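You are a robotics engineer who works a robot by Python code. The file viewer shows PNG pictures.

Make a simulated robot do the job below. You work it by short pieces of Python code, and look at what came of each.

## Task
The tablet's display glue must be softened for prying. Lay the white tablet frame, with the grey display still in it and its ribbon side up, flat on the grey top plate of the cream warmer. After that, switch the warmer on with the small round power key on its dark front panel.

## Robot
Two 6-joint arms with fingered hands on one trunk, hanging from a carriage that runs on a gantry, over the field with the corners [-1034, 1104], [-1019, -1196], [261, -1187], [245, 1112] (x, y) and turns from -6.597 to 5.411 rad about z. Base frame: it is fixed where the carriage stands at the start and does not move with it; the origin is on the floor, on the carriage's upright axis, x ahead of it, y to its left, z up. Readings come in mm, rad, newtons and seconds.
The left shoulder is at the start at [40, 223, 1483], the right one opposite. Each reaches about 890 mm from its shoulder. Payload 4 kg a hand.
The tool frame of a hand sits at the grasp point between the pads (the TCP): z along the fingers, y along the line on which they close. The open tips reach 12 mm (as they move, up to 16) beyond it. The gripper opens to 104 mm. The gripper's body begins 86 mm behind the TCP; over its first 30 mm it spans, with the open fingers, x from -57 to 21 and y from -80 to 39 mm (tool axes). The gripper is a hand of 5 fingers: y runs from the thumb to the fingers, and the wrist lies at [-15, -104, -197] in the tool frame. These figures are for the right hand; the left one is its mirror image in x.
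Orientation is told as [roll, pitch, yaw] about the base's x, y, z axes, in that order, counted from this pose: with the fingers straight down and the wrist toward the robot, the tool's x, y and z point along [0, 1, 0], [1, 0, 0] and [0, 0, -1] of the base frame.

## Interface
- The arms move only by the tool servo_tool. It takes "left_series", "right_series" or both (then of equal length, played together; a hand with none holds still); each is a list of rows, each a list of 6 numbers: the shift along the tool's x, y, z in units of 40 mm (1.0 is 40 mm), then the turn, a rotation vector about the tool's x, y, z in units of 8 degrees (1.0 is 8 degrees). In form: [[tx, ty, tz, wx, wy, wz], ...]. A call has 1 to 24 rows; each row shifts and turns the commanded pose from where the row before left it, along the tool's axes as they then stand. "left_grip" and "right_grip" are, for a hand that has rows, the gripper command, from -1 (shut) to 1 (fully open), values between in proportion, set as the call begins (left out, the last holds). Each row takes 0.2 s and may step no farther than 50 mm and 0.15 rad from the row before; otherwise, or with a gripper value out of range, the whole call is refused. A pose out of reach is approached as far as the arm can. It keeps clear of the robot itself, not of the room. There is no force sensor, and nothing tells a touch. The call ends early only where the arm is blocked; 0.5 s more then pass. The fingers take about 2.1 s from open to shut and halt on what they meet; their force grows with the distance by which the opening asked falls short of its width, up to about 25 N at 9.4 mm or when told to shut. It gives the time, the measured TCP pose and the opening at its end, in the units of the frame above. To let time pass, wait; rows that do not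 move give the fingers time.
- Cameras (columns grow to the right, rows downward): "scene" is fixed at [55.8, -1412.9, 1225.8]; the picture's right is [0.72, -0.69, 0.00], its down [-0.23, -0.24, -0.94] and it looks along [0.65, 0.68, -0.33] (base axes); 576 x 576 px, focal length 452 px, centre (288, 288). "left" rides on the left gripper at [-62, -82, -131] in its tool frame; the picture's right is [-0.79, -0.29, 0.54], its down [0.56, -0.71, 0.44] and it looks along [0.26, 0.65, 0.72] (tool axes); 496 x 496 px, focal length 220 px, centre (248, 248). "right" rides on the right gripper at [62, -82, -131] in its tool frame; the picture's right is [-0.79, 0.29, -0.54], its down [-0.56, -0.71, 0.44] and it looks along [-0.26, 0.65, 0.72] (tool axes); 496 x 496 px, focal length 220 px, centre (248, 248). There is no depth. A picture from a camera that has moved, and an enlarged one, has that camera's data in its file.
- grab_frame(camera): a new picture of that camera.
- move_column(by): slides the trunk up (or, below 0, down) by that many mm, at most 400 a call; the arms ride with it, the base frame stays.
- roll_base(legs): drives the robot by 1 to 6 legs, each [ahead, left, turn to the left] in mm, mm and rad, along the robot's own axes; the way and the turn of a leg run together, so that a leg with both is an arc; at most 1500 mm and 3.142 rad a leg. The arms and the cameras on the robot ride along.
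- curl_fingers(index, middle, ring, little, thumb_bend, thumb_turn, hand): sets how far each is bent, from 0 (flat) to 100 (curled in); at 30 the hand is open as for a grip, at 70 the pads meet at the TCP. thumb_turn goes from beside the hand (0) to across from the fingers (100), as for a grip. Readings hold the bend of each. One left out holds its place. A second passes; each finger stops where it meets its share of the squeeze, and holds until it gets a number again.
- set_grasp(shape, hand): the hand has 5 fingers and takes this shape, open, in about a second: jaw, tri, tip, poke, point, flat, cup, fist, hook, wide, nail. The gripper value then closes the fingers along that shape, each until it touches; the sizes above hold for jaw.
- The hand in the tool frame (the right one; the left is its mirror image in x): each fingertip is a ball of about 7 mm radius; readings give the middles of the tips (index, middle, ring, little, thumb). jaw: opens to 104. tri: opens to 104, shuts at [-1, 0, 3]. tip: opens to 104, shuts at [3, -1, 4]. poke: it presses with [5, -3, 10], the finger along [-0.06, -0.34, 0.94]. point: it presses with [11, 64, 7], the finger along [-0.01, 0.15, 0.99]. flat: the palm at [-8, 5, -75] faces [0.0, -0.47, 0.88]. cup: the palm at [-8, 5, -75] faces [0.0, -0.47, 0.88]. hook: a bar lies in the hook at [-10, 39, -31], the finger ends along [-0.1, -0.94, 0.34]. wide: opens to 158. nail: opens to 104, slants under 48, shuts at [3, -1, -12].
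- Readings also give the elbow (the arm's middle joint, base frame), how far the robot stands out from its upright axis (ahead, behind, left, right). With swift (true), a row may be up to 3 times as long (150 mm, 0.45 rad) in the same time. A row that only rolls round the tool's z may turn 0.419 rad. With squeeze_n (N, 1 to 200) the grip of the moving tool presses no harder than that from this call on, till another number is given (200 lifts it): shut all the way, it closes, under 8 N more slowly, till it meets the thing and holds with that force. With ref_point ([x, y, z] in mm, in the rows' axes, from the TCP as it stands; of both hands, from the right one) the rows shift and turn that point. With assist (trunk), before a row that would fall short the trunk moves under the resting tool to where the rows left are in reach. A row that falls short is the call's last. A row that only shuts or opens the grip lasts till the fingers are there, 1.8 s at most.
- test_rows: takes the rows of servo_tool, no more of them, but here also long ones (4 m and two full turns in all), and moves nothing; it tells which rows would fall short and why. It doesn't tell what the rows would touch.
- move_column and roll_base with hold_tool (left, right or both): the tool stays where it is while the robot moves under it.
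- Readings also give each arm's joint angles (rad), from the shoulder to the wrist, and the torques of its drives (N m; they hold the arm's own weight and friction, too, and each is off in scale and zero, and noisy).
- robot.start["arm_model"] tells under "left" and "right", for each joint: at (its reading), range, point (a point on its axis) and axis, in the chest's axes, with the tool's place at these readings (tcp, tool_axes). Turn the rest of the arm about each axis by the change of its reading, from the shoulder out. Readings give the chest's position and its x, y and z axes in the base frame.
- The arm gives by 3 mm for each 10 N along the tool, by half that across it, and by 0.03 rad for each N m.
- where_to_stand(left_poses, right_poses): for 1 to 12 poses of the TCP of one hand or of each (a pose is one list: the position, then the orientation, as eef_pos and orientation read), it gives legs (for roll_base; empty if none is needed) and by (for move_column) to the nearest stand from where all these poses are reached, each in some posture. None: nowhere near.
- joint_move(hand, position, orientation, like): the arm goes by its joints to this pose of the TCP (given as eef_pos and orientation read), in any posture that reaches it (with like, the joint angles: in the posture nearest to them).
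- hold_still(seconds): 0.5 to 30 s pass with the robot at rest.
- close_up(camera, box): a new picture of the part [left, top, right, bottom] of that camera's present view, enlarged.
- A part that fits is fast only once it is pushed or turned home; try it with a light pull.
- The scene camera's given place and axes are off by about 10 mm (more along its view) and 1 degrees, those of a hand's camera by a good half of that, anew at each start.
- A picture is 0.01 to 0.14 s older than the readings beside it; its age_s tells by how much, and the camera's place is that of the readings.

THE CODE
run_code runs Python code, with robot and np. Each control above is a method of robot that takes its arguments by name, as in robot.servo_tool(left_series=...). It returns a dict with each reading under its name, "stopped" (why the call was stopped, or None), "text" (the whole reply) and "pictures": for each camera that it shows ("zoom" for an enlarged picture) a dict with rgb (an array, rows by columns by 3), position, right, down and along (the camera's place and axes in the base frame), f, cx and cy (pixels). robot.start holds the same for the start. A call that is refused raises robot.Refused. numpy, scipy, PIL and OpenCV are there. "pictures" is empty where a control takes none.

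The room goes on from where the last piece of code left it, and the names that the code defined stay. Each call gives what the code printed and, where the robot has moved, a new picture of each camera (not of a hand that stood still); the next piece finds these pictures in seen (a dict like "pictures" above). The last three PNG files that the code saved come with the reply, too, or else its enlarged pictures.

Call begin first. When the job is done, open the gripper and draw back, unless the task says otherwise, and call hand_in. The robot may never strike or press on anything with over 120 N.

Request:
begin()

```text
The code runs in /workdir/runs/start0.
time: 0.0
left_eef_pos: [624.3, -17.8, 928.3]
left_orientation: [0.002, 0.0, 0.0]
left_gripper_width: 103.7
left_shape: jaw
left_bend: [30.0, 30.0, 30.0, 30.0, 30.0, 98.0]
left_fingertips: [[-10.9, 58.2, 3.4], [10.1, 58.3, 3.8], [31.0, 59.1, -0.2], [55.4, 54.7, -17.7], [0.4, -58.4, 1.5]]
left_joint angles: [0.572, -0.288, 0.0, 0.792, 2.719, 0.761, -2.848]
left_joint torques: [16.09, -7.2, 0.19, 7.48, 0.38, -0.68, -0.13]
left_elbow: [244.0, 127.4, 1223.1]
right_eef_pos: [333.9, -442.0, 1003.8]
right_orientation: [-0.001, 0.001, 0.0]
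right_gripper_width: 103.7
right_shape: jaw
right_bend: [30.0, 30.0, 30.0, 30.0, 30.0, 98.0]
right_fingertips: [[10.5, 57.6, 3.3], [-9.5, 59.2, 3.7], [-31.2, 58.9, 0.3], [-55.0, 55.5, -17.7], [0.1, -59.6, 2.0]]
right_joint angles: [-0.705, 0.958, 0.0, 2.054, 0.305, -0.634, 0.698]
right_joint torques: [3.3, 11.78, -0.61, 6.13, -0.74, 0.55, -0.07]
right_elbow: [-65.7, -506.3, 1312.3]
trunk travel left (down, up): [-656.0, 144.0]
robot x, y, heading: [0.2, -1.7, 0.004]
stands out: [701.0, 138.0, 292.0, 584.0]
chest position: [0.1, -0.4, 1482.7]
chest axes: [[1.0, 0.0, 0.0], [0.0, 1.0, 0.0], [0.0, 0.0, 1.0]]
at 0 s; pictures: scene, right, left
```

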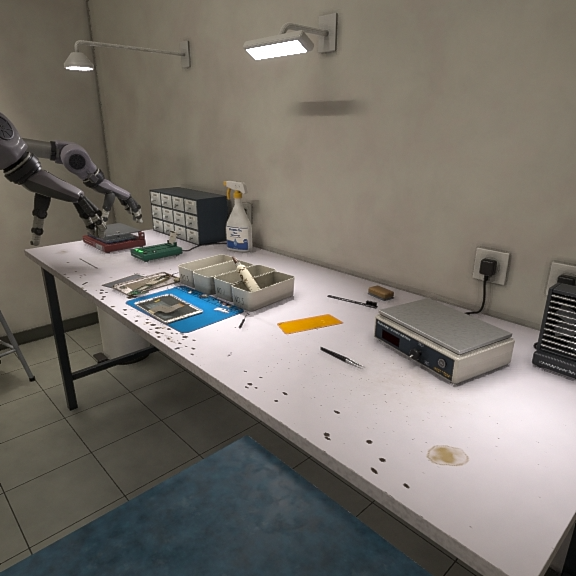

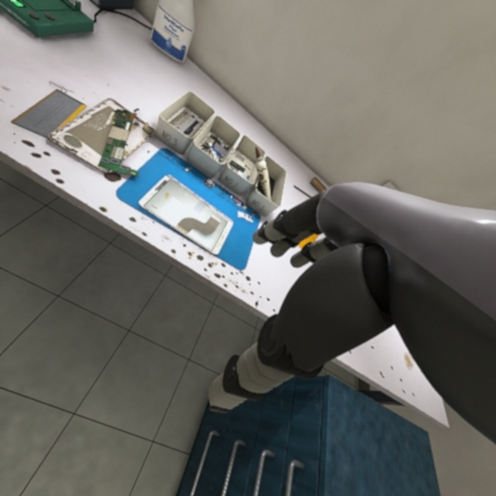

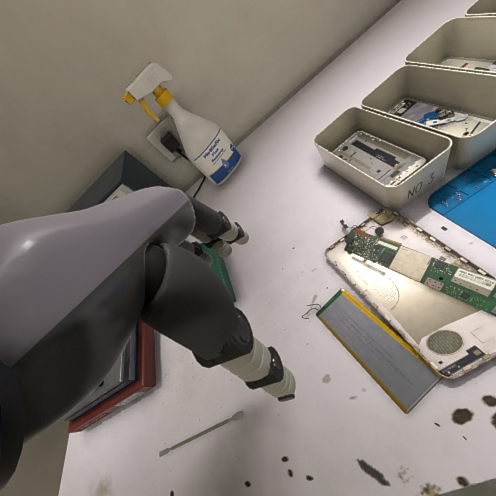

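```python
from PIL import Image
import json
print(robot.start.keys())
print(robot.start['arm_model'])
for c,p in robot.start['pictures'].items():
    print(c,{k:v for k,v in p.items() if k!='rgb'})
r=robot.close_up(camera='scene',box=[100,250,260,350])
Image.fromarray(r['pictures']['zoom']['rgb']).save('a.png')
r=robot.close_up(camera='scene',box=[360,270,530,400])
Image.fromarray(r['pictures']['zoom']['rgb']).save('b.png')
r=robot.close_up(camera='right',box=[110,140,280,280])
Image.fromarray(r['pictures']['zoom']['rgb']).save('c.png')
print({k:v for k,v in r['pictures']['zoom'].items() if k!='rgb'})
```

```text
dict_keys(['stopped', 'text', 'time', 'left_eef_pos', 'left_orientation', 'left_gripper_width', 'left_shape', 'left_bend', 'left_fingertips', 'left_joint angles', 'left_joint torques', 'left_elbow', 'right_eef_pos', 'right_orientation', 'right_gripper_width', 'right_shape', 'right_bend', 'right_fingertips', 'right_joint angles', 'right_joint torques', 'right_elbow', 'trunk travel left (down, up)', 'robot x, y, heading', 'stands out', 'chest position', 'chest axes', 'pictures', 'arm_model'])
{'left': {'at': [0.57177, -0.28746, 0.0, 0.7922, 2.71922, 0.76096, -2.84873], 'range': [[-1.15192, 2.96706], [-0.40143, 2.56563], [0.0, 0.0], [0.03491, 2.51327], [-2.86234, 2.86234], [-2.00713, 2.00713], [-3.00197, 3.00197]], 'point': [[40.0, 152.4, 0.0], [40.0, 223.0, 0.0], [93.6, 193.7, -83.2], [244.0, 125.4, -261.1], [332.5, 99.6, -307.9], [520.4, -2.1, -356.8], [553.5, -2.1, -400.7]], 'axis': [[0.0, -1.0, 0.0], [0.8409, 0.0, 0.5412], [0.0, 0.0, 0.0], [-0.1535, -0.9589, 0.2385], [-0.9631, 0.1992, 0.181], [0.2306, 0.9574, 0.1737], [-0.6018, 0.0001, 0.7986]], 'slides': [False, False, False, False, False, False, False], 'tcp': [624.8, -17.2, -554.0], 'tool_axes': [[0.0, 1.0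, -0.0001], [1.0, 0.0, 0.0], [0.0, -0.0001, -1.0]]}, 'right': {'at': [-0.70564, 0.95888, 0.0, 2.05443, 0.30578, -0.63338, 0.69831], 'range': [[-1.15192, 2.96706], [-0.40143, 2.56563], [0.0, 0.0], [0.03491, 2.51327], [-2.86234, 2.86234], [-2.00713, 2.00713], [-3.00197, 3.00197]], 'point': [[40.0, -152.3, 0.0], [40.0, -223.0, 0.0], [1.5, -307.5, -45.1], [-65.2, -504.7, -170.1], [19.3, -489.0, -227.6], [229.4, -457.0, -281.3], [262.5, -457.0, -325.2]], 'axis': [[0.0, -1.0, 0.0], [-0.7612, 0.0, 0.6485], [0.0, 0.0, 0.0], [0.5308, -0.5744, 0.6231], [0.8471, 0.3806, -0.3708], [0.5135, -0.766, 0.3868], [0.6018, 0.0001, -0.7987]], 'slides': [False, False, False, False, False, False, False], 'tcp': [333.8, -442.0, -478.5], 'tool_axes': [[0.0, 1.0, 0.0001], [1.0, 0.0, 0.0], [0.0, 0.0001, -1.0]]}}
scene {'position': array([   55.8, -1412.9,  1225.8]), 'right': array([ 0.7233, -0.6906,  0.    ]), 'down': array([-0.2263, -0.237 , -0.9448]), 'along': array([ 0.6524,  0.6834, -0.3277]), 'f': 451.8, 'cx': 288.0, 'cy': 288.0, 'age_s': 0.021}
right {'position': array([ 250.6, -379.5, 1135.7]), 'right': array([ 0.2887, -0.7888,  0.5427]), 'down': array([-0.7055, -0.5584, -0.4363]), 'along': array([ 0.6472, -0.2569, -0.7178]), 'f': 220.4, 'cx': 248.0, 'cy': 248.0, 'age_s': 0.033}
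left {'position': array([ 543.2,  -78. , 1060. ]), 'right': array([-0.2892, -0.7893, -0.5417]), 'down': array([-0.7062,  0.5579, -0.4359]), 'along': array([ 0.6462,  0.2565, -0.7187]), 'f': 220.4, 'cx': 248.0, 'cy': 248.0, 'age_s': 0.023}
{'position': array([ 250.6, -379.5, 1135.7]), 'right': array([ 0.2887, -0.7888,  0.5427]), 'down': array([-0.7055, -0.5584, -0.4363]), 'along': array([ 0.6472, -0.2569, -0.7178]), 'f': 643.1, 'cx': 402.6, 'cy': 358.9, 'age_s': 0.033}
at 0 s; pictures: a.png, b.png, c.png
```

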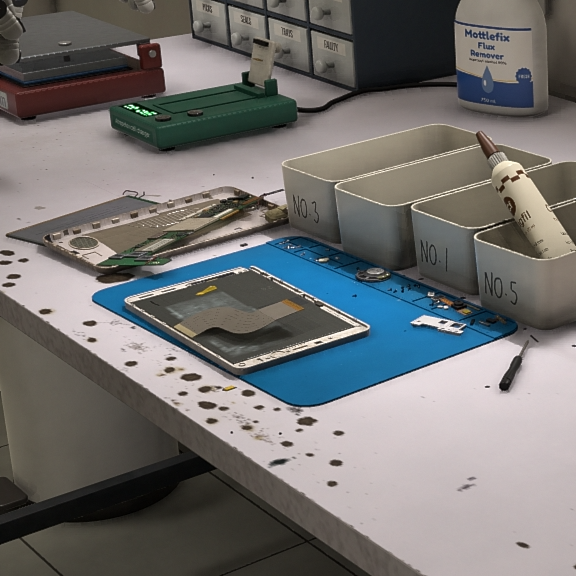

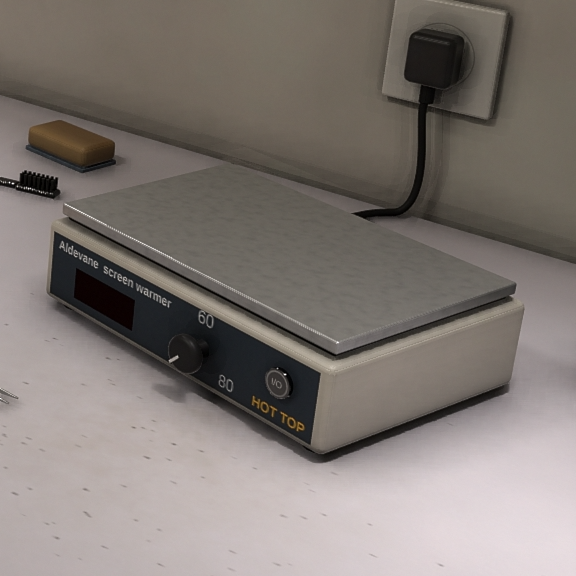

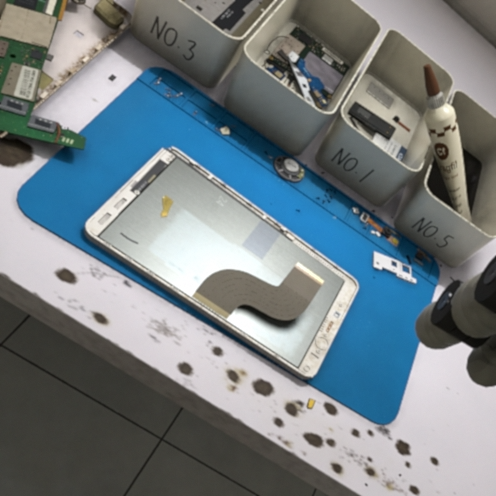

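```python
import cv2
from scipy.spatial.transform import Rotation as Rot
np.set_printoptions(precision=3,suppress=True,linewidth=160)
def ray(p,u,v):
    d=np.array(p['along'])+np.array(p['right'])*(u-p['cx'])/p['f']+np.array(p['down'])*(v-p['cy'])/p['f']
    return np.array(p['position'],float),d/np.linalg.norm(d)
def tri(*obs):
    A=np.zeros((3,3));b=np.zeros(3);rs=[]
    for p,u,v in obs:
        o,d=ray(p,u,v);M=np.eye(3)-np.outer(d,d);A+=M;b+=M@o;rs.append((o,M))
    x=np.linalg.solve(A,b)
    return x,[round(float(np.linalg.norm(M@(x-o))),1) for o,M in rs]
def onz(p,u,v,z):
    o,d=ray(p,u,v);return o+d*(z-o[2])/d[2]
def proj(p,X):
    d=np.array(X,float)-p['position'];z=d@p['along']
    return np.array([p['cx']+p['f']*(d@p['right'])/z,p['cy']+p['f']*(d@p['down'])/z])
def zoom(cam,box,name=None):
    r=robot.close_up(camera=cam,box=[int(b) for b in box]);z=r['pictures']['zoom']
    if name: Image.fromarray(z['rgb']).save(name)
    return z
za=zoom('scene',[100,250,260,350]);zb=zoom('scene',[360,270,530,400]);zc=zoom('right',[110,140,280,280])
for a,c in [((124,298),(85,228)),((249,266),(167,148)),((371,326),(360,282)),((236,368),(310,379)),((90,298),(16,200)),((305,406),(388,425))]:
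    print(tri((za,*a),(zc,*c)))
S=robot.start['pictures']
```

```text
(array([ 536.963, -278.908,  770.077]), [18.1, 18.1])
(array([ 647.467, -274.836,  764.824]), [18.8, 18.8])
(array([ 647.164, -455.685,  767.367]), [15.9, 15.9])
(array([ 534.647, -456.302,  769.144]), [16.2, 16.2])
(array([ 529.242, -236.765,  761.948]), [16.6, 16.6])
(array([ 544.744, -528.448,  761.265]), [16.0, 16.0])
at 0 s; pictures: 005_zoom.png, 006_zoom.png, 007_zoom.png
```

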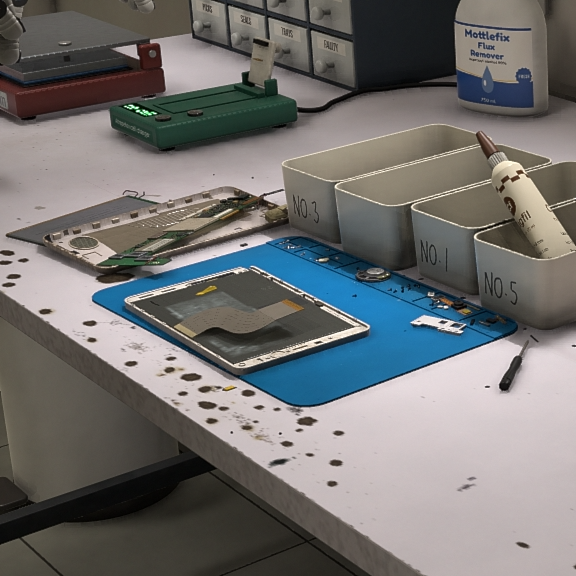

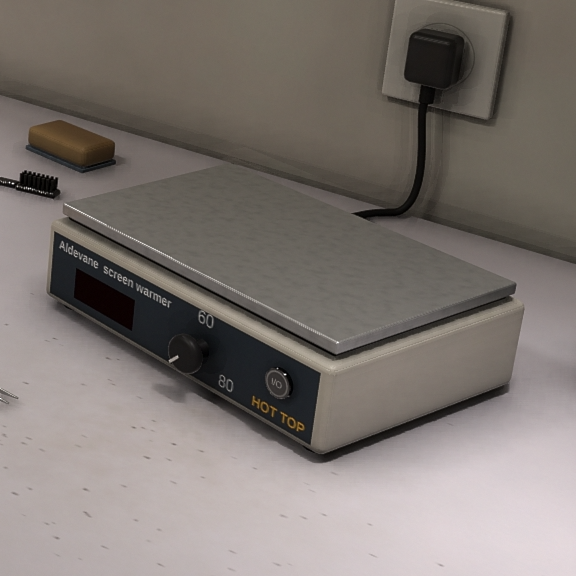

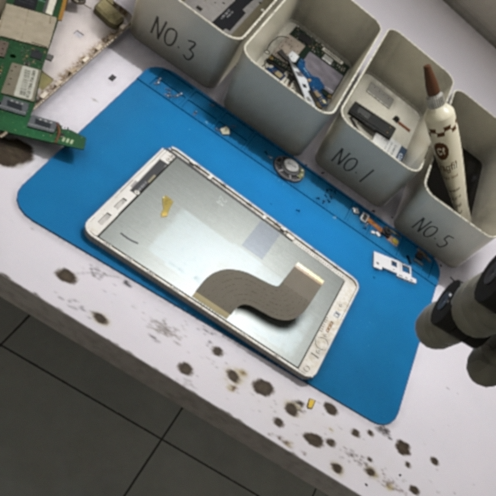

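```python
R0=np.array([[0,1,0],[1,0,0],[0,0,-1]],float).T
def RM(o): return Rot.from_euler('xyz',o).as_matrix()@R0
def OR(R): return Rot.from_matrix(R@R0.T).as_euler('xyz')
st=dict(robot.start)
def upd(r):
    for k,v in r.items():
        if k not in('pictures','text'): st[k]=v
    return r
def pose(h): return np.array(st[h+'_eef_pos'],float),RM(st[h+'_orientation'])
def mkrows(p0,Ra,p1,Rb,step=35,astep=0.11,nmin=1):
    rv=Rot.from_matrix(Ra.T@Rb).as_rotvec()
    n=max(nmin,int(np.ceil(np.linalg.norm(p1-p0)/step)),int(np.ceil(np.linalg.norm(rv)/astep)))
    rows=[];R=Ra.copy();dR=Rot.from_rotvec(rv/n).as_matrix()
    for i in range(n):
        t=R.T@(p1-p0)/n
        rows.append([float(a) for a in list(t/40)+list(np.degrees(rv/n)/8)]);R=R@dR
    return rows
def show(h):
    print(h,'t',st['time'],'pos',st[h+'_eef_pos'],'ori',st[h+'_orientation'],'w',st[h+'_gripper_width'],'q',st[h+'_joint angles'],'stopped',st['stopped'])
def test(h,p,o=None):
    p0,Ra=pose(h);Rb=Ra if o is None else (RM(o) if np.ndim(o)==1 else o)
    rows=mkrows(p0,Ra,np.array(p,float),Rb,step=48,astep=0.14)
    r=robot.test_rows(**{h+'_series':rows[:24]});print(r['text'][:600]);return r
def goto(h,p,o=None,step=35,astep=0.11,quiet=False,**kw):
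    p0,Ra=pose(h);Rb=Ra if o is None else (RM(o) if np.ndim(o)==1 else o)
    rows=mkrows(p0,Ra,np.array(p,float),Rb,step,astep)
    for i in range(0,len(rows),24):
        r=upd(robot.servo_tool(**{h+'_series':rows[i:i+24]},**kw))
        if r['stopped']: print(r['text'][:500]);break
    if not quiet: show(h)
    return r
views=[]
def snap(cam,name=None):
    r=robot.grab_frame(camera=cam);p=r['pictures'][cam]
    if cam!='scene':
        p['tcp'],p['R']=pose(cam)
    p['cam']=cam;views.append(p)
    if name: Image.fromarray(p['rgb']).save(name)
    return p
test('left',[480,120,1130],[0,0,0])
test('right',[480,-400,960],[0,0,0])
for uv in [(63,205),(233,165),(517,285),(337,345)]: print(onz(zb,*uv,830))
```

```text
left hand would fall short: row 1, 2, 3, 4, 5, 6 (row 1: the arm would meet the robot's body; short by 45.0 mm and 0.0 rad; no clear posture reaches the last pose from here; it does with the tool turned by [-0.262, 0.0, 0.0] rad about the base axes; with assist the robot looks for a place from which the rows are in reach)
left fingertips at the last pose, as now bent (base frame): [[539.0, 110.0, 1127.0], [540.0, 131.0, 1126.0], [540.0, 152.0, 1130.0], [536.0, 176.0, 1148.0], [422.0, 121.0, 1128.0]]
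every row is in reach
right fingertips at the last pose, as now bent (base frame): [[538.0, -389.0, 958.0], [539.0, -410.0, 957.0], [539.0, -431.0, 961.0], [535.0, -455.0, 979.0], [421.0, -400.0, 958.0]]
[ 886.2   -849.837  830.   ]
[1042.286 -889.844  830.   ]
[  978.687 -1118.109   830.   ]
[  823.955 -1080.054   830.   ]
at 0 s; pictures: scene
```

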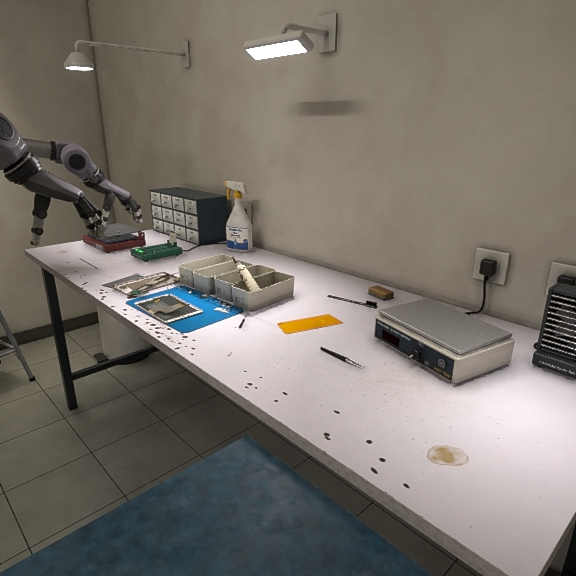

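```python
upd(robot.move_column(by=120));show('left');show('right')
test('left',[600,250,1100],[0,0,0])
test('left',[624,60,1080],[0,0,0])
print(robot.where_to_stand(right_poses=[[590,-367,770,0,0,0]])['text'])
print(robot.where_to_stand(right_poses=[[930,-985,840,0,0,-0.26]])['text'])
```

```text
left t 2.0 pos [624.1, -17.6, 1048.4] ori [0.002, 0.0, 0.0] w 103.7 q [0.572, -0.288, 0.0, 0.791, 2.719, 0.761, -2.848] stopped None
right t 2.0 pos [332.6, -441.5, 1122.3] ori [-0.001, 0.001, -0.002] w 103.7 q [-0.705, 0.956, 0.0, 2.053, 0.307, -0.634, 0.696] stopped None
left hand would fall short: row 2, 3, 4, 5, 6 (row 2: joint 4, 6 at its end (1 is at the shoulder); short by 25.0 mm and 0.017 rad; another posture of the arm reaches the last pose; with assist the robot looks for a place from which the rows are in reach)
left fingertips at the last pose, as now bent (base frame): [[659.0, 239.0, 1097.0], [660.0, 260.0, 1096.0], [660.0, 281.0, 1100.0], [656.0, 306.0, 1118.0], [542.0, 250.0, 1098.0]]
left hand would fall short: row 2 (row 2: joint 4, 6 at its end (1 is at the shoulder); short by 22.0 mm and 0.017 rad; the last pose is in reach with the trunk moved by -700.0 mm; with assist the robot looks for a place from which the rows are in reach)
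left fingertips at the last pose, as now bent (base frame): [[683.0, 49.0, 1077.0], [684.0, 70.0, 1076.0], [684.0, 91.0, 1080.0], [680.0, 115.0, 1098.0], [566.0, 60.0, 1078.0]]
legs: []
by: -400.0
legs: [[253.5, -530.9, 0.0], [0.0, 0.0, 0.262]]
by: -500.0
at 2 s; pictures: scene, right, left
```

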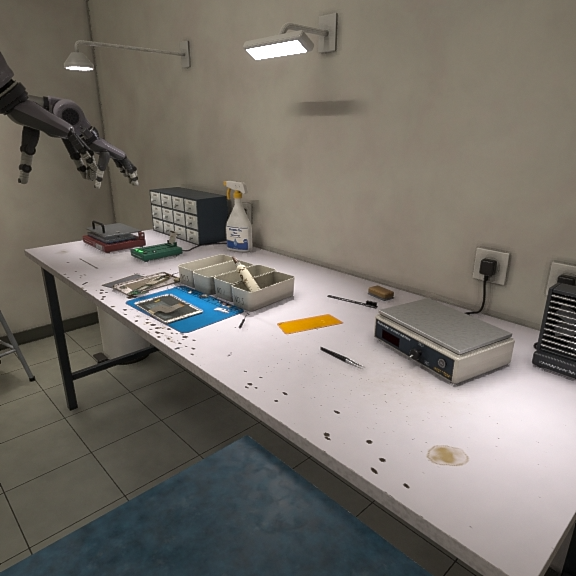

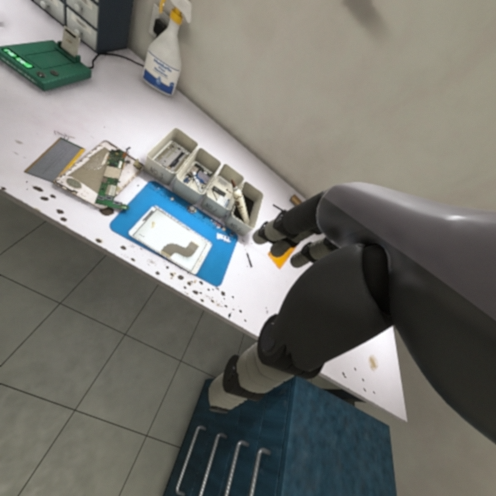

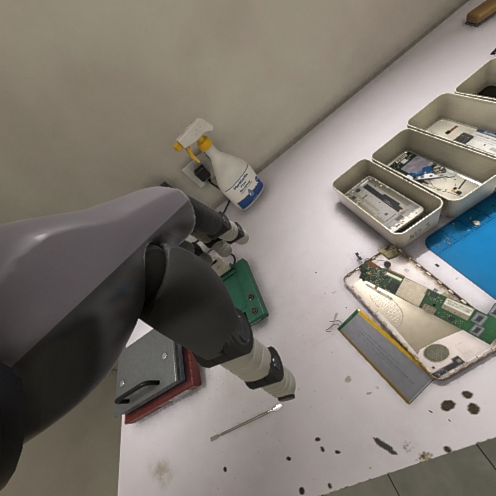

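```python
from scipy.optimize import least_squares
AM=robot.start['arm_model']
def fk(h,q,full=False):
    m=AM[h];R=np.eye(3);t=np.zeros(3);pts=[]
    for i in range(7):
        p=np.array(m['point'][i]);pts.append(R@p+t)
        a=np.array(m['axis'][i])
        if np.linalg.norm(a)<.5: continue
        Ri=Rot.from_rotvec(a/np.linalg.norm(a)*(q[i]-m['at'][i])).as_matrix()
        t=t+R@(p-Ri@p);R=R@Ri
    P=R@np.array(m['tcp'])+t;RR=R@np.array(m['tool_axes']).T
    return (P,RR,pts) if full else (P,RR)
def ik(h,P,R,q0):
    m=AM[h];idx=[0,1,3,4,5,6];lo=np.array([m['range'][i][0] for i in idx]);hi=np.array([m['range'][i][1] for i in idx])
    def Q(x):
        q=np.zeros(7);q[idx]=x;return q
    def f(x):
        p,r=fk(h,Q(x));return np.r_[p-P,300*Rot.from_matrix(r.T@R).as_rotvec()]
    s=least_squares(f,np.clip(np.array(q0)[idx],lo+1e-3,hi-1e-3),bounds=(lo,hi))
    return Q(s.x),round(float(np.linalg.norm(s.fun)),1)
qr=st['right_joint angles']
for P,o in [([400,440,-300],[0,0,0]),([450,400,-250],[0,0,0]),([450,350,-200],[0,-0.5,0]),([430,420,-150],[0,-0.7,0]),([450,300,-300],[0,-0.3,0])]:
    q,e=ik('left',np.array(P),RM(o),qr);print(P,o,q,e,fk('left',q,True)[2][3])
for x in [450,550,650]:
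  for y in [-200,-300,-367,-450]:
    for z in [-500,-400]:
        q,e=ik('right',np.array([x,y,z]),RM([0,0,0]),qr);print(x,y,z,q,e,fk('right',q,True)[2][3])
```

```text
[400, 440, -300] [0, 0, 0] [-0.366  1.341  0.     2.269  0.686 -1.024  0.855] 39.4 [ 40.166 558.056 -83.977]
[450, 400, -250] [0, 0, 0] [-0.274  1.514  0.     2.318  0.819 -0.976  0.959] 0.0 [ 63.786 566.529 -27.147]
[450, 350, -200] [0, -0.5, 0] [-0.346  1.108  0.     2.506  0.078 -0.987  1.059] 9.7 [  16.276  530.816 -154.924]
[430, 420, -150] [0, -0.7, 0] [-0.336  1.07   0.     2.473 -0.189 -0.98   1.167] 78.6 [  14.027  524.818 -165.972]
[450, 300, -300] [0, -0.3, 0] [-0.087  0.232  0.     2.416  0.12  -1.373  0.176] 0.0 [  41.058  302.007 -336.261]
450 -200 -500 [-0.086 -0.253  0.     1.873 -0.207 -1.134 -0.082] 0.0 [  41.655 -136.774 -334.542]
450 -200 -400 [ 0.014 -0.334  0.     2.107 -0.27  -1.451 -0.17 ] 0.0 [  74.649 -110.03  -324.643]
450 -300 -500 [-0.1    0.108  0.     1.897  0.087 -1.149  0.038] 0.0 [  35.872 -259.954 -343.472]
450 -300 -400 [-0.021  0.147  0.     2.146  0.116 -1.474  0.08 ] 0.0 [  62.922 -273.516 -340.997]
450 -367 -500 [-0.121  0.346  0.     1.859  0.281 -1.079  0.11 ] 0.0 [  30.87  -339.708 -325.041]
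450 -367 -400 [-0.086  0.486  0.     2.114  0.365 -1.336  0.251] 0.0 [  43.873 -383.811 -305.746]
450 -450 -500 [-0.141  0.601  0.     1.752  0.518 -0.938  0.127] 0.0 [  29.989 -417.59  -285.29 ]
450 -450 -400 [-0.192  0.862  0.     2.003  0.623 -1.056  0.374] 0.0 [  26.852 -484.153 -225.793]
550 -200 -500 [ 0.197 -0.185  0.     1.543 -0.188 -1.095  0.006] 0.0 [ 135.805 -159.521 -325.803]
550 -200 -400 [ 0.272 -0.229  0.     1.774 -0.216 -1.396 -0.047] 0.0 [ 159.171 -144.988 -314.751]
550 -300 -500 [ 0.196  0.078  0.     1.562  0.078 -1.112 -0.001] 0.0 [ 136.476 -249.794 -330.652]
550 -300 -400 [ 0.262  0.097  0.     1.802  0.091 -1.417  0.023] 0.0 [ 157.941 -256.381 -323.004]
550 -367 -500 [ 0.202  0.25   0.     1.521  0.256 -1.079 -0.014] 0.0 [ 136.622 -308.074 -320.597]
550 -367 -400 [ 0.25   0.313  0.     1.767  0.294 -1.363  0.061] 0.0 [ 150.434 -328.865 -309.763]
550 -450 -500 [ 0.232  0.436  0.     1.403  0.475 -1.006 -0.084] 0.0 [ 141.278 -368.183 -296.683]
550 -450 -400 [ 0.248  0.543  0.     1.658  0.526 -1.248  0.048] 0.0 [ 141.649 -400.826 -278.211]
650 -200 -500 [ 0.51  -0.137  0.     1.079 -0.167 -0.949  0.079] 0.0 [ 232.966 -176.076 -282.698]
650 -200 -400 [ 0.545 -0.161  0.     1.35  -0.168 -1.252  0.037] 0.0 [ 241.888 -167.944 -274.893]
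650 -300 -500 [ 0.522  0.057  0.     1.085  0.069 -0.962 -0.032] 0.0 [ 237.521 -242.632 -282.765]
650 -300 -400 [ 0.549  0.067  0.     1.362  0.07  -1.266 -0.015] 0.0 [ 245.114 -246.077 -277.041]
650 -367 -500 [ 0.555  0.183  0.     1.018  0.226 -0.939 -0.119] 0.0 [ 244.144 -285.605 -271.591]
650 -367 -400 [ 0.567  0.215  0.     1.311  0.227 -1.239 -0.058] 0.0 [ 246.209 -296.308 -267.319]
650 -450 -500 [ 0.653  0.321  0.     0.82   0.424 -0.873 -0.285] 0.0 [ 262.383 -331.45  -241.123]
650 -450 -400 [ 0.622  0.374  0.     1.168  0.407 -1.173 -0.156] 0.0 [ 251.215 -348.684 -242.791]
at 2 s; pictures: none, as the robot has not moved
```

```python
sc=S['scene']
def onx(p,u,v,x):
    o,d=ray(p,u,v);return o+d*(x-o[0])/d[0]
print('wall/table',onz(sc,300,259,745),onz(sc,530,325,745),onz(sc,300,259,760))
print('front edge',onz(sc,25,251,745),onz(sc,250,399,745),onz(sc,490,570,745))
for x in [1100,1150]:
    print(onx(sc,186,52,x),onx(sc,328,33,x))
for x in [500,600,700,800,900,1000]:
    print(x,onx(sc,78,68,x),onx(sc,278,50,x))
```

```text
wall/table [1291.104 -188.159  745.   ] [ 1268.016 -1063.842   745.   ] [1252.565 -226.369  760.   ]
front edge [535.759 709.12  745.   ] [ 516.112 -826.088  745.   ] [  493.165 -1294.089   745.   ]
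[1100.     243.047 1510.908] [1100.    -477.726 1480.063]
[1150.    322.34 1524.56] [1150.    -432.947 1492.238]
500 [ 500.    -246.352 1363.688] [ 500.    -928.765 1325.741]
600 [ 600.      16.266 1394.729] [ 600.    -819.774 1348.24 ]
700 [ 700.     278.884 1425.771] [ 700.    -710.784 1370.739]
800 [ 800.     541.502 1456.813] [ 800.    -601.794 1393.238]
900 [ 900.     804.119 1487.855] [ 900.    -492.803 1415.737]
1000 [1000.    1066.737 1518.896] [1000.    -383.813 1438.236]
at 2 s; pictures: none, as the robot has not moved
```

```python
q,e=ik('left',np.array([460,390,-260]),RM([0,0,0]),qr);print(q,e)
try:
    r=upd(robot.joint_move(hand='left',position=[460,390,1603-260],orientation=[0,0,0],like=[float(a) for a in q]));print(r['text'])
except robot.Refused as ex: print(ex)
```

```text
[-0.467  1.772  0.     2.283  0.696 -0.743  1.242] 0.0
time: 8.1
left_eef_pos: [460.4, 389.8, 1343.2]
left_orientation: [0.002, 0.005, -0.001]
left_gripper_width: 103.7
left_shape: jaw
left_bend: [30.0, 30.0, 30.0, 30.0, 30.0, 98.0]
left_fingertips: [[-10.9, 58.2, 3.4], [10.1, 58.3, 3.8], [31.0, 59.1, -0.2], [55.4, 54.7, -17.7], [0.4, -58.4, 1.5]]
left_joint angles: [-0.468, 1.778, 0.0, 2.283, 0.705, -0.74, 1.243]
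left_joint torques: [8.58, 10.73, 0.17, 0.39, -1.35, 0.23, -0.22]
left_elbow: [101.4, 558.3, 1652.2]
right_eef_pos: [332.7, -441.3, 1122.8]
right_orientation: [-0.001, 0.001, 0.0]
right_gripper_width: 103.7
right_shape: jaw
right_bend: [30.0, 30.0, 30.0, 30.0, 30.0, 98.0]
right_fingertips: [[10.5, 57.6, 3.3], [-9.5, 59.2, 3.7], [-31.2, 58.9, 0.3], [-55.0, 55.5, -17.7], [0.1, -59.6, 2.0]]
right_joint angles: [-0.707, 0.958, 0.0, 2.054, 0.305, -0.634, 0.698]
right_joint torques: [2.99, 12.25, -0.1, 6.11, -0.72, 0.59, -0.07]
right_elbow: [-62.6, -507.5, 1435.1]
trunk travel left (down, up): [-776.0, 24.0]
robot x, y, heading: [0.2, -1.7, 0.004]
stands out: [536.0, 138.0, 636.0, 584.0]
chest position: [1.0, 0.6, 1601.9]
chest axes: [[1.0, 0.0, 0.0], [0.0, 1.0, 0.0], [0.0, 0.0, 1.0]]
at 8 s; pictures: scene, left
```

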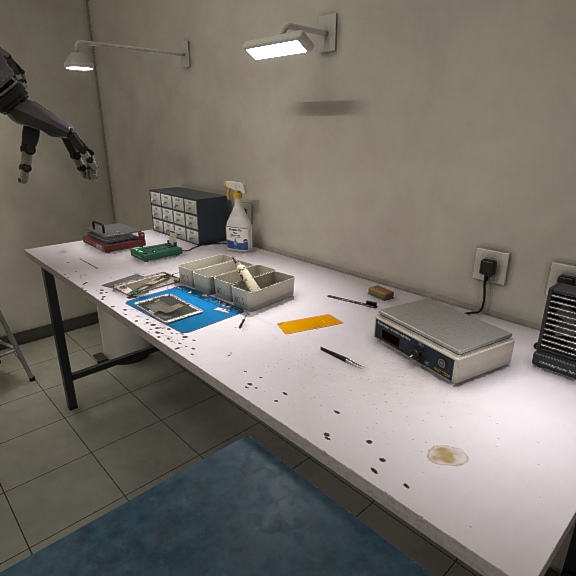

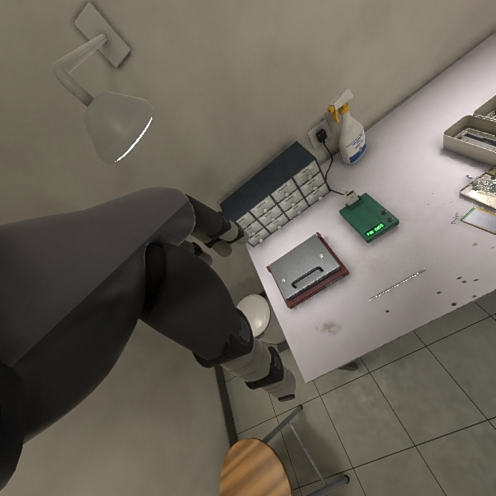

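```python
goto('right',[470,-420,1230],[0,0,0])
upd(robot.move_column(by=-300));show('right')
v1=snap('right','a.png')
goto('right',[560,-440,900],[0,0,0])
v2=snap('right','b.png')
goto('right',[560,-330,930],[0,0,0.5])
v3=snap('right','c.png')
print(st['chest position'])
```

```text
right t 9.7 pos [470.7, -421.6, 1231.9] ori [0.001, 0.003, 0.001] w 103.8 q [-0.044, 0.73, 0.0, 2.044, 0.572, -1.264, 0.325] stopped None
right t 13.6 pos [470.4, -419.5, 932.0] ori [0.0, -0.001, 0.002] w 103.8 q [-0.045, 0.726, 0.0, 2.044, 0.565, -1.262, 0.323] stopped None
right t 14.6 pos [562.4, -441.7, 899.6] ori [0.004, 0.003, 0.002] w 103.8 q [0.291, 0.494, 0.0, 1.611, 0.49, -1.255, 0.019] stopped None
right t 16.0 pos [557.3, -329.9, 930.1] ori [-0.004, 0.002, 0.498] w 103.8 q [0.351, 0.349, 0.0, 1.754, 0.627, -1.494, -0.368] stopped None
[-0.7, -0.5, 1303.5]
at 16 s; pictures: scene, right, left, a.png, b.png, c.png
```

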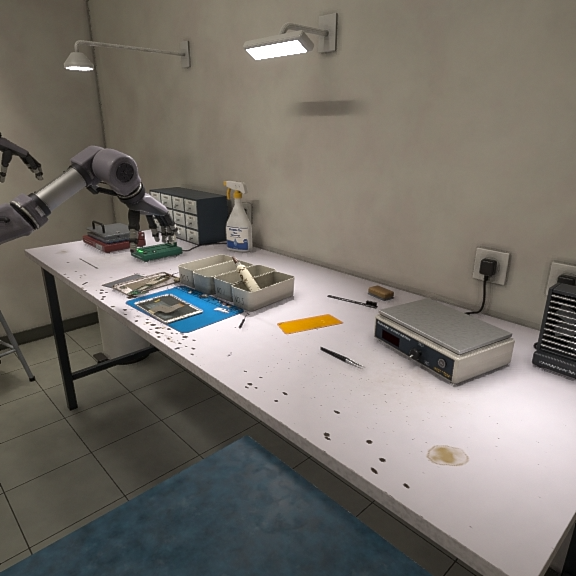

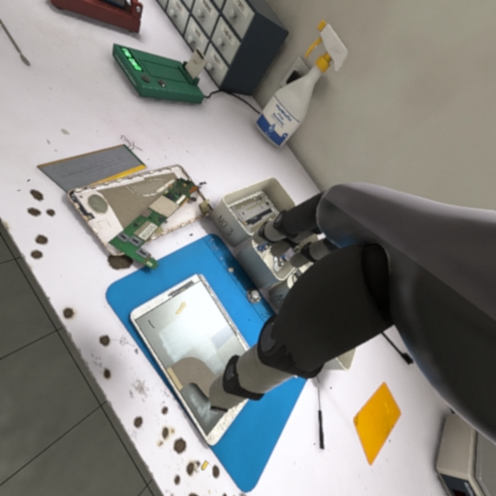

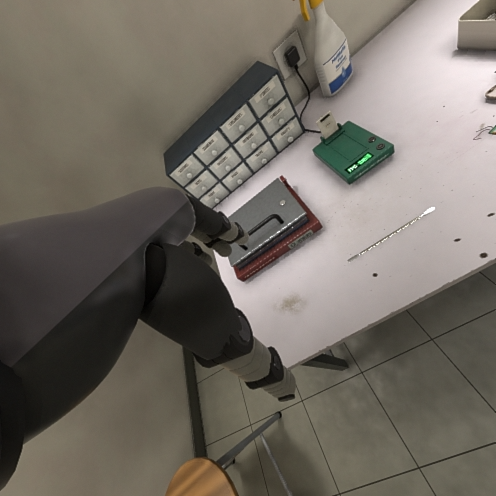

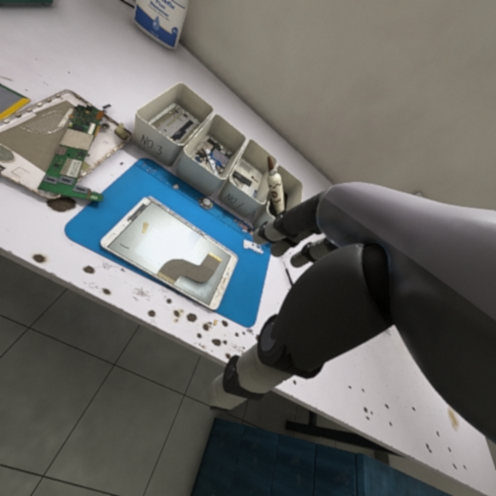

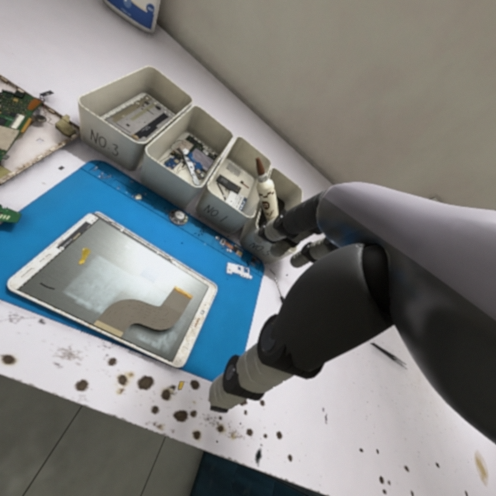

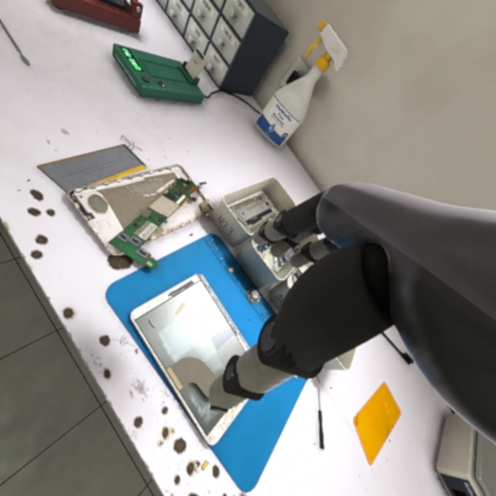

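```python
import time
def hires(cam,n=2):
    W=576 if cam=='scene' else 496
    s=W//n;big=np.zeros((W*n,W*n,3),np.uint8);z0=None
    for i in range(n):
        for j in range(n):
            z=robot.close_up(camera=cam,box=[j*s,i*s,(j+1)*s,(i+1)*s])['pictures']['zoom']
            big[i*W:(i+1)*W,j*W:(j+1)*W]=z['rgb']
            if z0 is None: z0=dict(z)
    z0['rgb']=big;z0['cam']=cam
    if cam!='scene': z0['tcp'],z0['R']=pose(cam)
    return z0
t0=time.time()
HV=[]
HV.append(hires('right'));print(time.time()-t0,{k:v for k,v in HV[-1].items() if k!='rgb'})
for p,o in [([560,-450,900],[0,0,0]),([470,-400,900],[0,0,-0.5]),([620,-470,930],[0.3,0.3,0.1]),([520,-540,920],[0,0,0.8]),([450,-440,860],[0,-0.3,0.1])]:
    goto('right',p,o);upd(robot.hold_still(seconds=0.5));HV.append(hires('right'))
print(time.time()-t0)
Image.fromarray(np.vstack([np.hstack([cv2.resize(v['rgb'],(496,496),interpolation=cv2.INTER_AREA) for v in HV[i:i+3]]) for i in (0,3)])).save('a.png')
Image.fromarray(HV[1]['rgb']).save('b.png')
```

```text
2.3220114707946777 {'position': array([ 454.9, -314.2, 1061.3]), 'right': array([ 0.628, -0.554,  0.546]), 'down': array([-0.356, -0.829, -0.432]), 'along': array([ 0.692,  0.077, -0.718]), 'f': 440.9, 'cx': 496.0, 'cy': 496.0, 'age_s': 0.017, 'cam': 'right', 'tcp': array([ 557.3, -329.9,  930.1]), 'R': array([[-0.478,  0.879,  0.   ],
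       [ 0.879,  0.478, -0.004],
       [-0.004, -0.002, -1.   ]])}
right t 17.4 pos [561.0, -449.5, 898.7] ori [0.006, -0.003, -0.001] w 103.8 q [0.281, 0.518, 0.0, 1.604, 0.518, -1.232, 0.023] stopped None
right t 19.4 pos [470.2, -400.2, 900.7] ori [0.004, 0.002, -0.504] w 103.8 q [0.024, 0.335, 0.0, 1.977, -0.007, -1.447, 0.593] stopped None
right t 21.8 pos [620.5, -469.2, 931.7] ori [0.292, 0.301, 0.106] w 103.8 q [0.983, 0.456, 0.0, 0.649, 0.623, -1.461, -0.332] stopped None
right t 24.5 pos [520.3, -538.7, 919.9] ori [0.001, 0.0, 0.804] w 103.8 q [0.471, 0.81, 0.0, 1.213, 1.279, -1.452, -1.037] stopped None
right t 27.0 pos [451.4, -441.8, 859.6] ori [-0.001, -0.3, 0.098] w 103.8 q [-0.37, 0.773, 0.0, 1.906, 0.49, -0.52, 0.276] stopped None
21.55943512916565
at 27 s; pictures: scene, right, a.png, b.png
```

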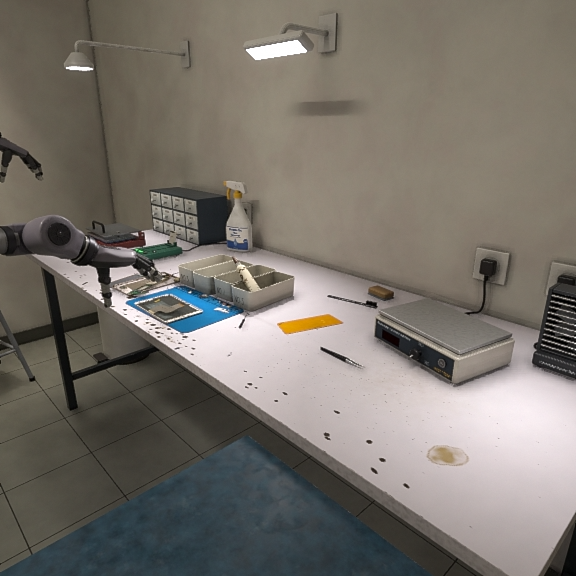

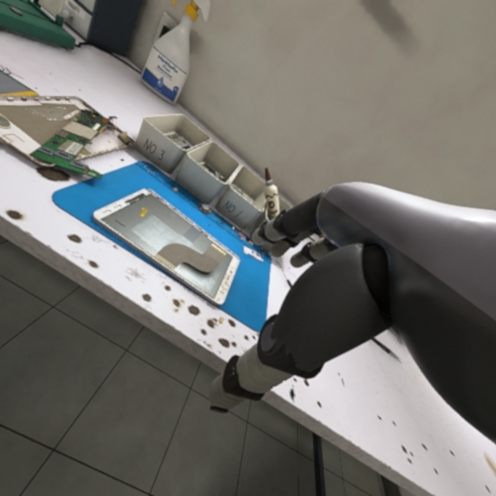

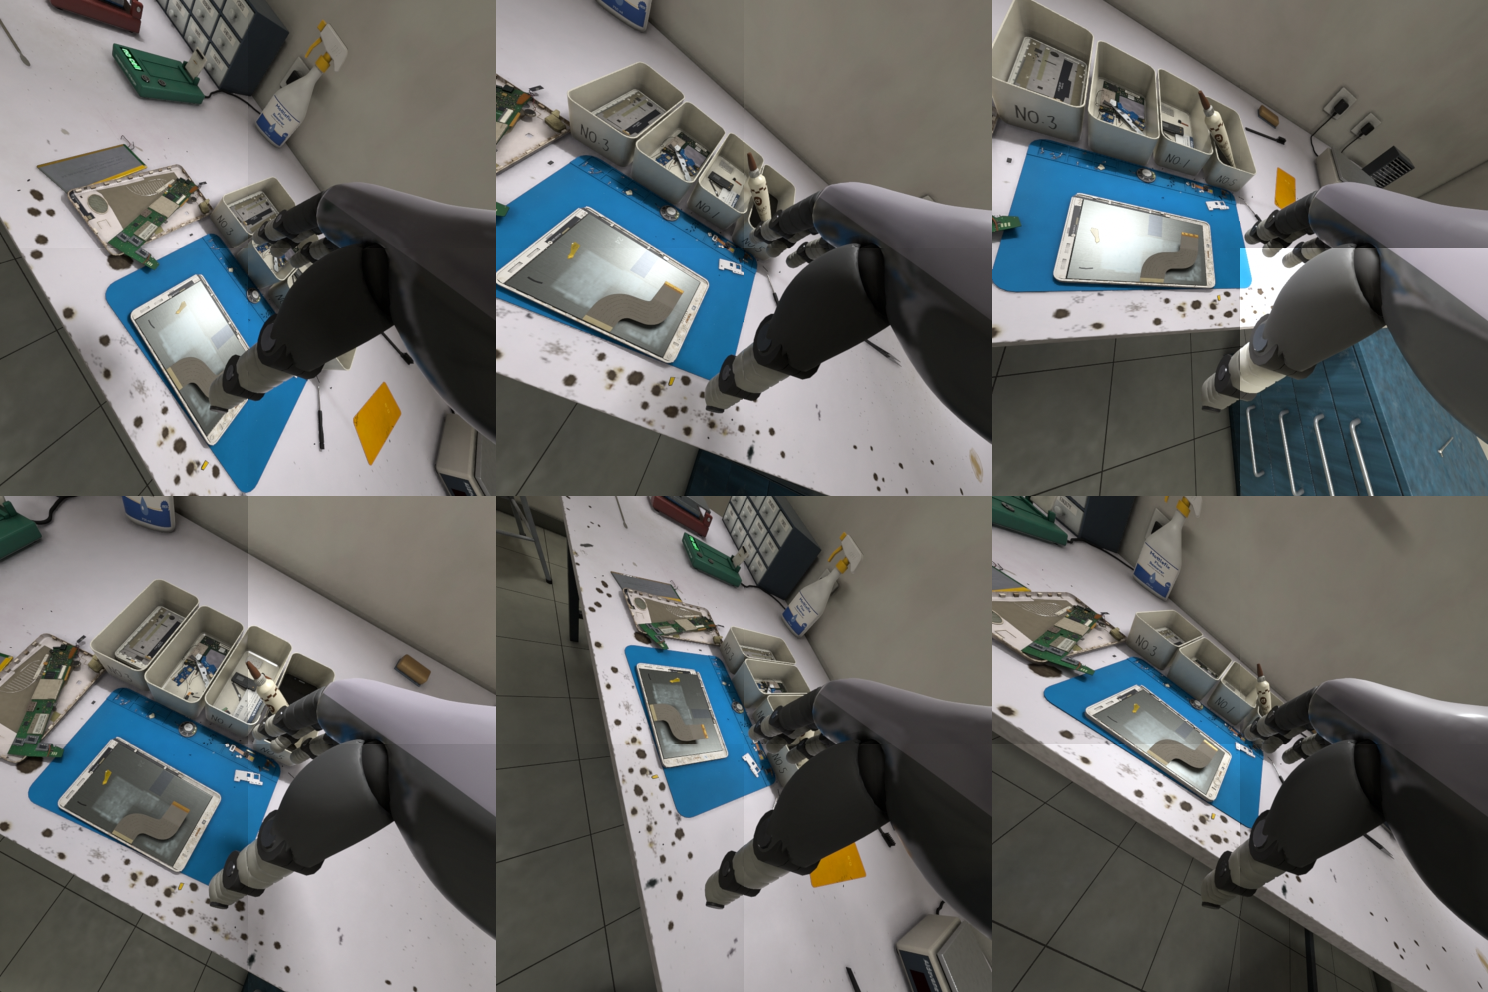

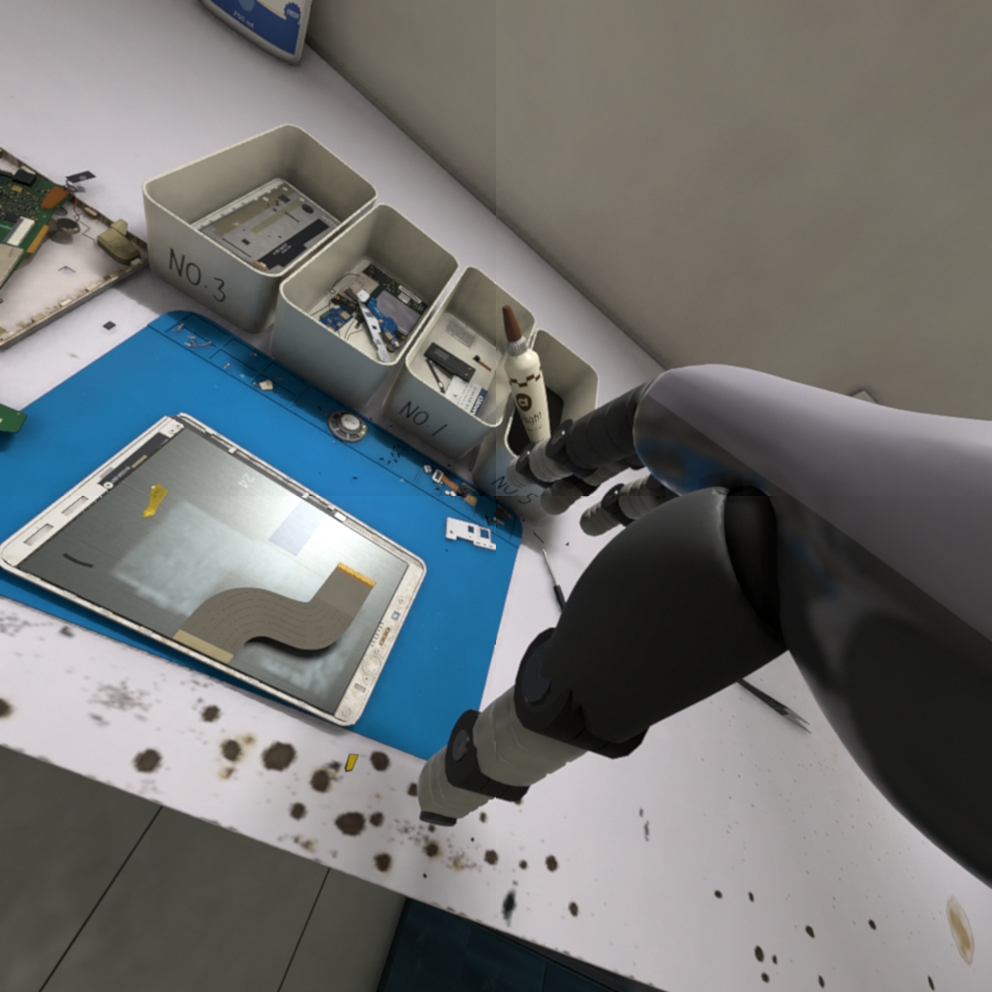

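```python
def projN(p,X):
    d=X-p['position'];z=d@p['along']
    return np.stack([p['cx']+p['f']*(d@p['right'])/z,p['cy']+p['f']*(d@p['down'])/z],-1),z
def ortho(p,z,x0,x1,y0,y1,s):
    # picture: up=+x, right=-y
    xs=x1-(np.arange(int((x1-x0)*s))+.5)/s;ys=y1-(np.arange(int((y1-y0)*s))+.5)/s
    X=np.stack([np.repeat(xs[:,None],len(ys),1),np.repeat(ys[None],len(xs),0),np.full((len(xs),len(ys)),z)],-1)
    uv,zz=projN(p,X);uv[zz<=0]=-10
    return cv2.remap(p['rgb'],(uv[...,0]-.5).astype('f4'),(uv[...,1]-.5).astype('f4'),cv2.INTER_CUBIC),uv
def feats(V,z,box,s):
    F=[];sift=cv2.SIFT_create(contrastThreshold=0.02)
    for p in V:
        im,uv=ortho(p,z,*box,s);g=cv2.cvtColor(im,cv2.COLOR_RGB2GRAY)
        k,d=sift.detectAndCompute(g,None)
        pts=np.array([a.pt for a in k])-0.25
        W=np.stack([box[1]-(pts[:,1]+.5)/s,box[3]-(pts[:,0]+.5)/s,np.full(len(pts),z)],-1)
        F.append((W,projN(p,W)[0],d))
    return F
def matches(V,F,tol=25):
    M=[];bf=cv2.BFMatcher()
    for i in range(len(V)):
        for j in range(i+1,len(V)):
            for m in bf.knnMatch(F[i][2],F[j][2],k=2):
                if len(m)==2 and m[0].distance<0.7*m[1].distance:
                    a,b=m[0].queryIdx,m[0].trainIdx
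                    if np.linalg.norm(F[i][0][a]-F[j][0][b])<tol: M.append((i,j,*F[i][1][a],*F[j][1][b]))
    return np.unique(np.array(M),axis=0)
F=feats(HV,752,(460,800,-750,-100),2.5);M=matches(HV,F);print(len(M),[(i,j,int(((M[:,0]==i)&(M[:,1]==j)).sum())) for i in range(6) for j in range(i+1,6)])
def corr(p,c,e=None):
    q=dict(p);R=p['R'];dR=R@Rot.from_rotvec(c[3:6]).as_matrix()@R.T
    pos=p['position']+R@c[:3]
    if e is not None:
        E=Rot.from_rotvec(e[3:6]).as_matrix();pos=p['tcp']+E@(pos-p['tcp'])+e[:3];dR=E@dR
    q['position']=pos
    for k in('right','down','along'): q[k]=dR@p[k]
    return q
def triM(V,M):
    I=M[:,0].astype(int);J=M[:,1].astype(int)
    P=np.array([v['position'] for v in V]);A=np.array([[v['right'],v['down'],v['along']] for v in V]);K=np.array([[v['f'],v['cx'],v['cy']] for v in V])
    def rr(I,uv):
        d=np.einsum('ni,nij->nj',np.c_[(uv-K[I,1:])/K[I,:1],np.ones(len(I))],A[I]);return P[I],d/np.linalg.norm(d,axis=1)[:,None]
    o1,d1=rr(I,M[:,2:4]);o2,d2=rr(J,M[:,4:6])
    n=np.cross(d1,d2);nn=np.linalg.norm(n,axis=1);w=o2-o1
    t1=np.einsum('ni,ni->n',np.cross(w,d2),n)/nn**2;t2=np.einsum('ni,ni->n',np.cross(w,d1),n)/nn**2
    X=(o1+d1*t1[:,None]+o2+d2*t2[:,None])/2
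    return X,np.einsum('ni,ni->n',w,n)/nn/np.hypot(t1,t2)*440,nn
def BA(V,M,sp=0.5,sr=0.002):
    n=len(V)
    def VV(x): return [corr(v,x[:6],x[6+6*i:12+6*i]) for i,v in enumerate(V)]
    def f(x):
        X,e,nn=triM(VV(x),M);e=e/0.4;e=np.sign(e)*np.sqrt(np.log1p(e*e))
        return np.r_[e,x[:3]/4,x[3:6]/0.008,(x[6:].reshape(n,6)/np.r_[[sp]*3,[sr]*3]).ravel()]
    s=least_squares(f,np.zeros(6+6*n),x_scale=np.tile(np.r_[1,1,1,.003,.003,.003],n+1))
    C=np.linalg.inv(s.jac.T@s.jac)
    return s.x,VV(s.x),np.sqrt(np.diag(C))[:6]
X,e,nn=triM(HV,M);print('before',np.median(abs(e)),np.percentile(X[:,2],[10,25,50,75,90]))
x,HC,sd=BA(HV,M);CAL=x[:6];print(CAL[:3],np.degrees(CAL[3:]),sd[:3],np.degrees(sd[3:]));print(x[6:].reshape(-1,6)*[1,1,1,1000,1000,1000])
X,e,nn=triM(HC,M);print('after',np.median(abs(e)),np.percentile(X[:,2],[10,25,50,75,90]))
g=(abs(e)<0.6)&(nn>0.25)
for nm,m in [('table front',X[:,0]<535),('tablet',(X[:,0]>560)&(X[:,0]<650)&(X[:,1]<-290)&(X[:,1]>-450)),('mat back',(X[:,0]>690)&(X[:,0]<745)&(X[:,1]<-260)&(X[:,1]>-520))]:
    print(nm,(g&m).sum(),np.percentile(X[g&m,2],[10,25,50,75,90]))
```

```text
2607 [(0, 1, 201), (0, 2, 173), (0, 3, 208), (0, 4, 125), (0, 5, 139), (1, 2, 230), (1, 3, 238), (1, 4, 181), (1, 5, 137), (2, 3, 146), (2, 4, 114), (2, 5, 150), (3, 4, 247), (3, 5, 158), (4, 5, 160)]
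before 2.0412096513133986 [746.663 749.683 751.816 757.478 766.084]
[2.004 4.833 4.088] [-0.159 -0.235 -0.156] [0.635 0.693 1.501] [0.105 0.098 0.126]
[[-0.093  0.477 -0.406  1.253  0.249  0.742]
 [ 0.464  0.077  0.402  0.703 -0.488 -1.14 ]
 [-0.14   0.206  0.394  0.114 -0.008  0.152]
 [-0.523 -0.957  0.19  -3.151  2.191  0.735]
 [-0.161  0.101 -0.352  0.86  -0.046  0.737]
 [ 0.453  0.096 -0.227 -0.01  -0.967  0.417]]
after 0.07150139767808567 [750.292 750.457 750.729 756.403 758.994]
table front 1234 [750.287 750.41  750.485 750.581 750.751]
tablet 57 [756.818 757.19  757.749 758.385 758.826]
mat back 124 [753.113 753.717 754.863 756.247 757.731]
at 27 s; pictures: none, as the robot has not moved
```

```python
def grid(im,box,s,step=20):
    im=im.copy();x0,x1,y0,y1=box
    for x in range(int(np.ceil(x0/step))*step,int(x1),step):
        r=int((x1-x)*s);cv2.line(im,(0,r),(10,r),(255,0,0),1);cv2.putText(im,str(x),(12,r+4),0,0.4,(255,0,0),1)
    for y in range(int(np.ceil(y0/step))*step,int(y1),step):
        c=int((y1-y)*s);cv2.line(im,(c,0),(c,10),(255,0,0),1);cv2.putText(im,str(y),(c-18,22),0,0.4,(255,0,0),1)
    return im
box=(500,720,-510,-230)
ims=[grid(ortho(HC[i],758.5,*box,3)[0],box,3) for i in (1,2,3,5)]
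Image.fromarray(np.vstack([np.hstack(ims[:2]),np.hstack(ims[2:])])).save('a.png')
im=grid(ortho(HC[3],758.5,*box,4)[0],box,4)
for P in X[g]:
    if box[0]<P[0]<box[1] and box[2]<P[1]<box[3] and P[0]>535:
        cv2.putText(im,'%.1f'%(P[2]-750.5),(int((box[3]-P[1])*4),int((box[1]-P[0])*4)),0,0.35,(255,0,255),1)
Image.fromarray(im).save('b.png')
z=zoom('right',[80,180,200,300],'c.png')
```

```text
at 27 s; pictures: a.png, b.png, c.png
```

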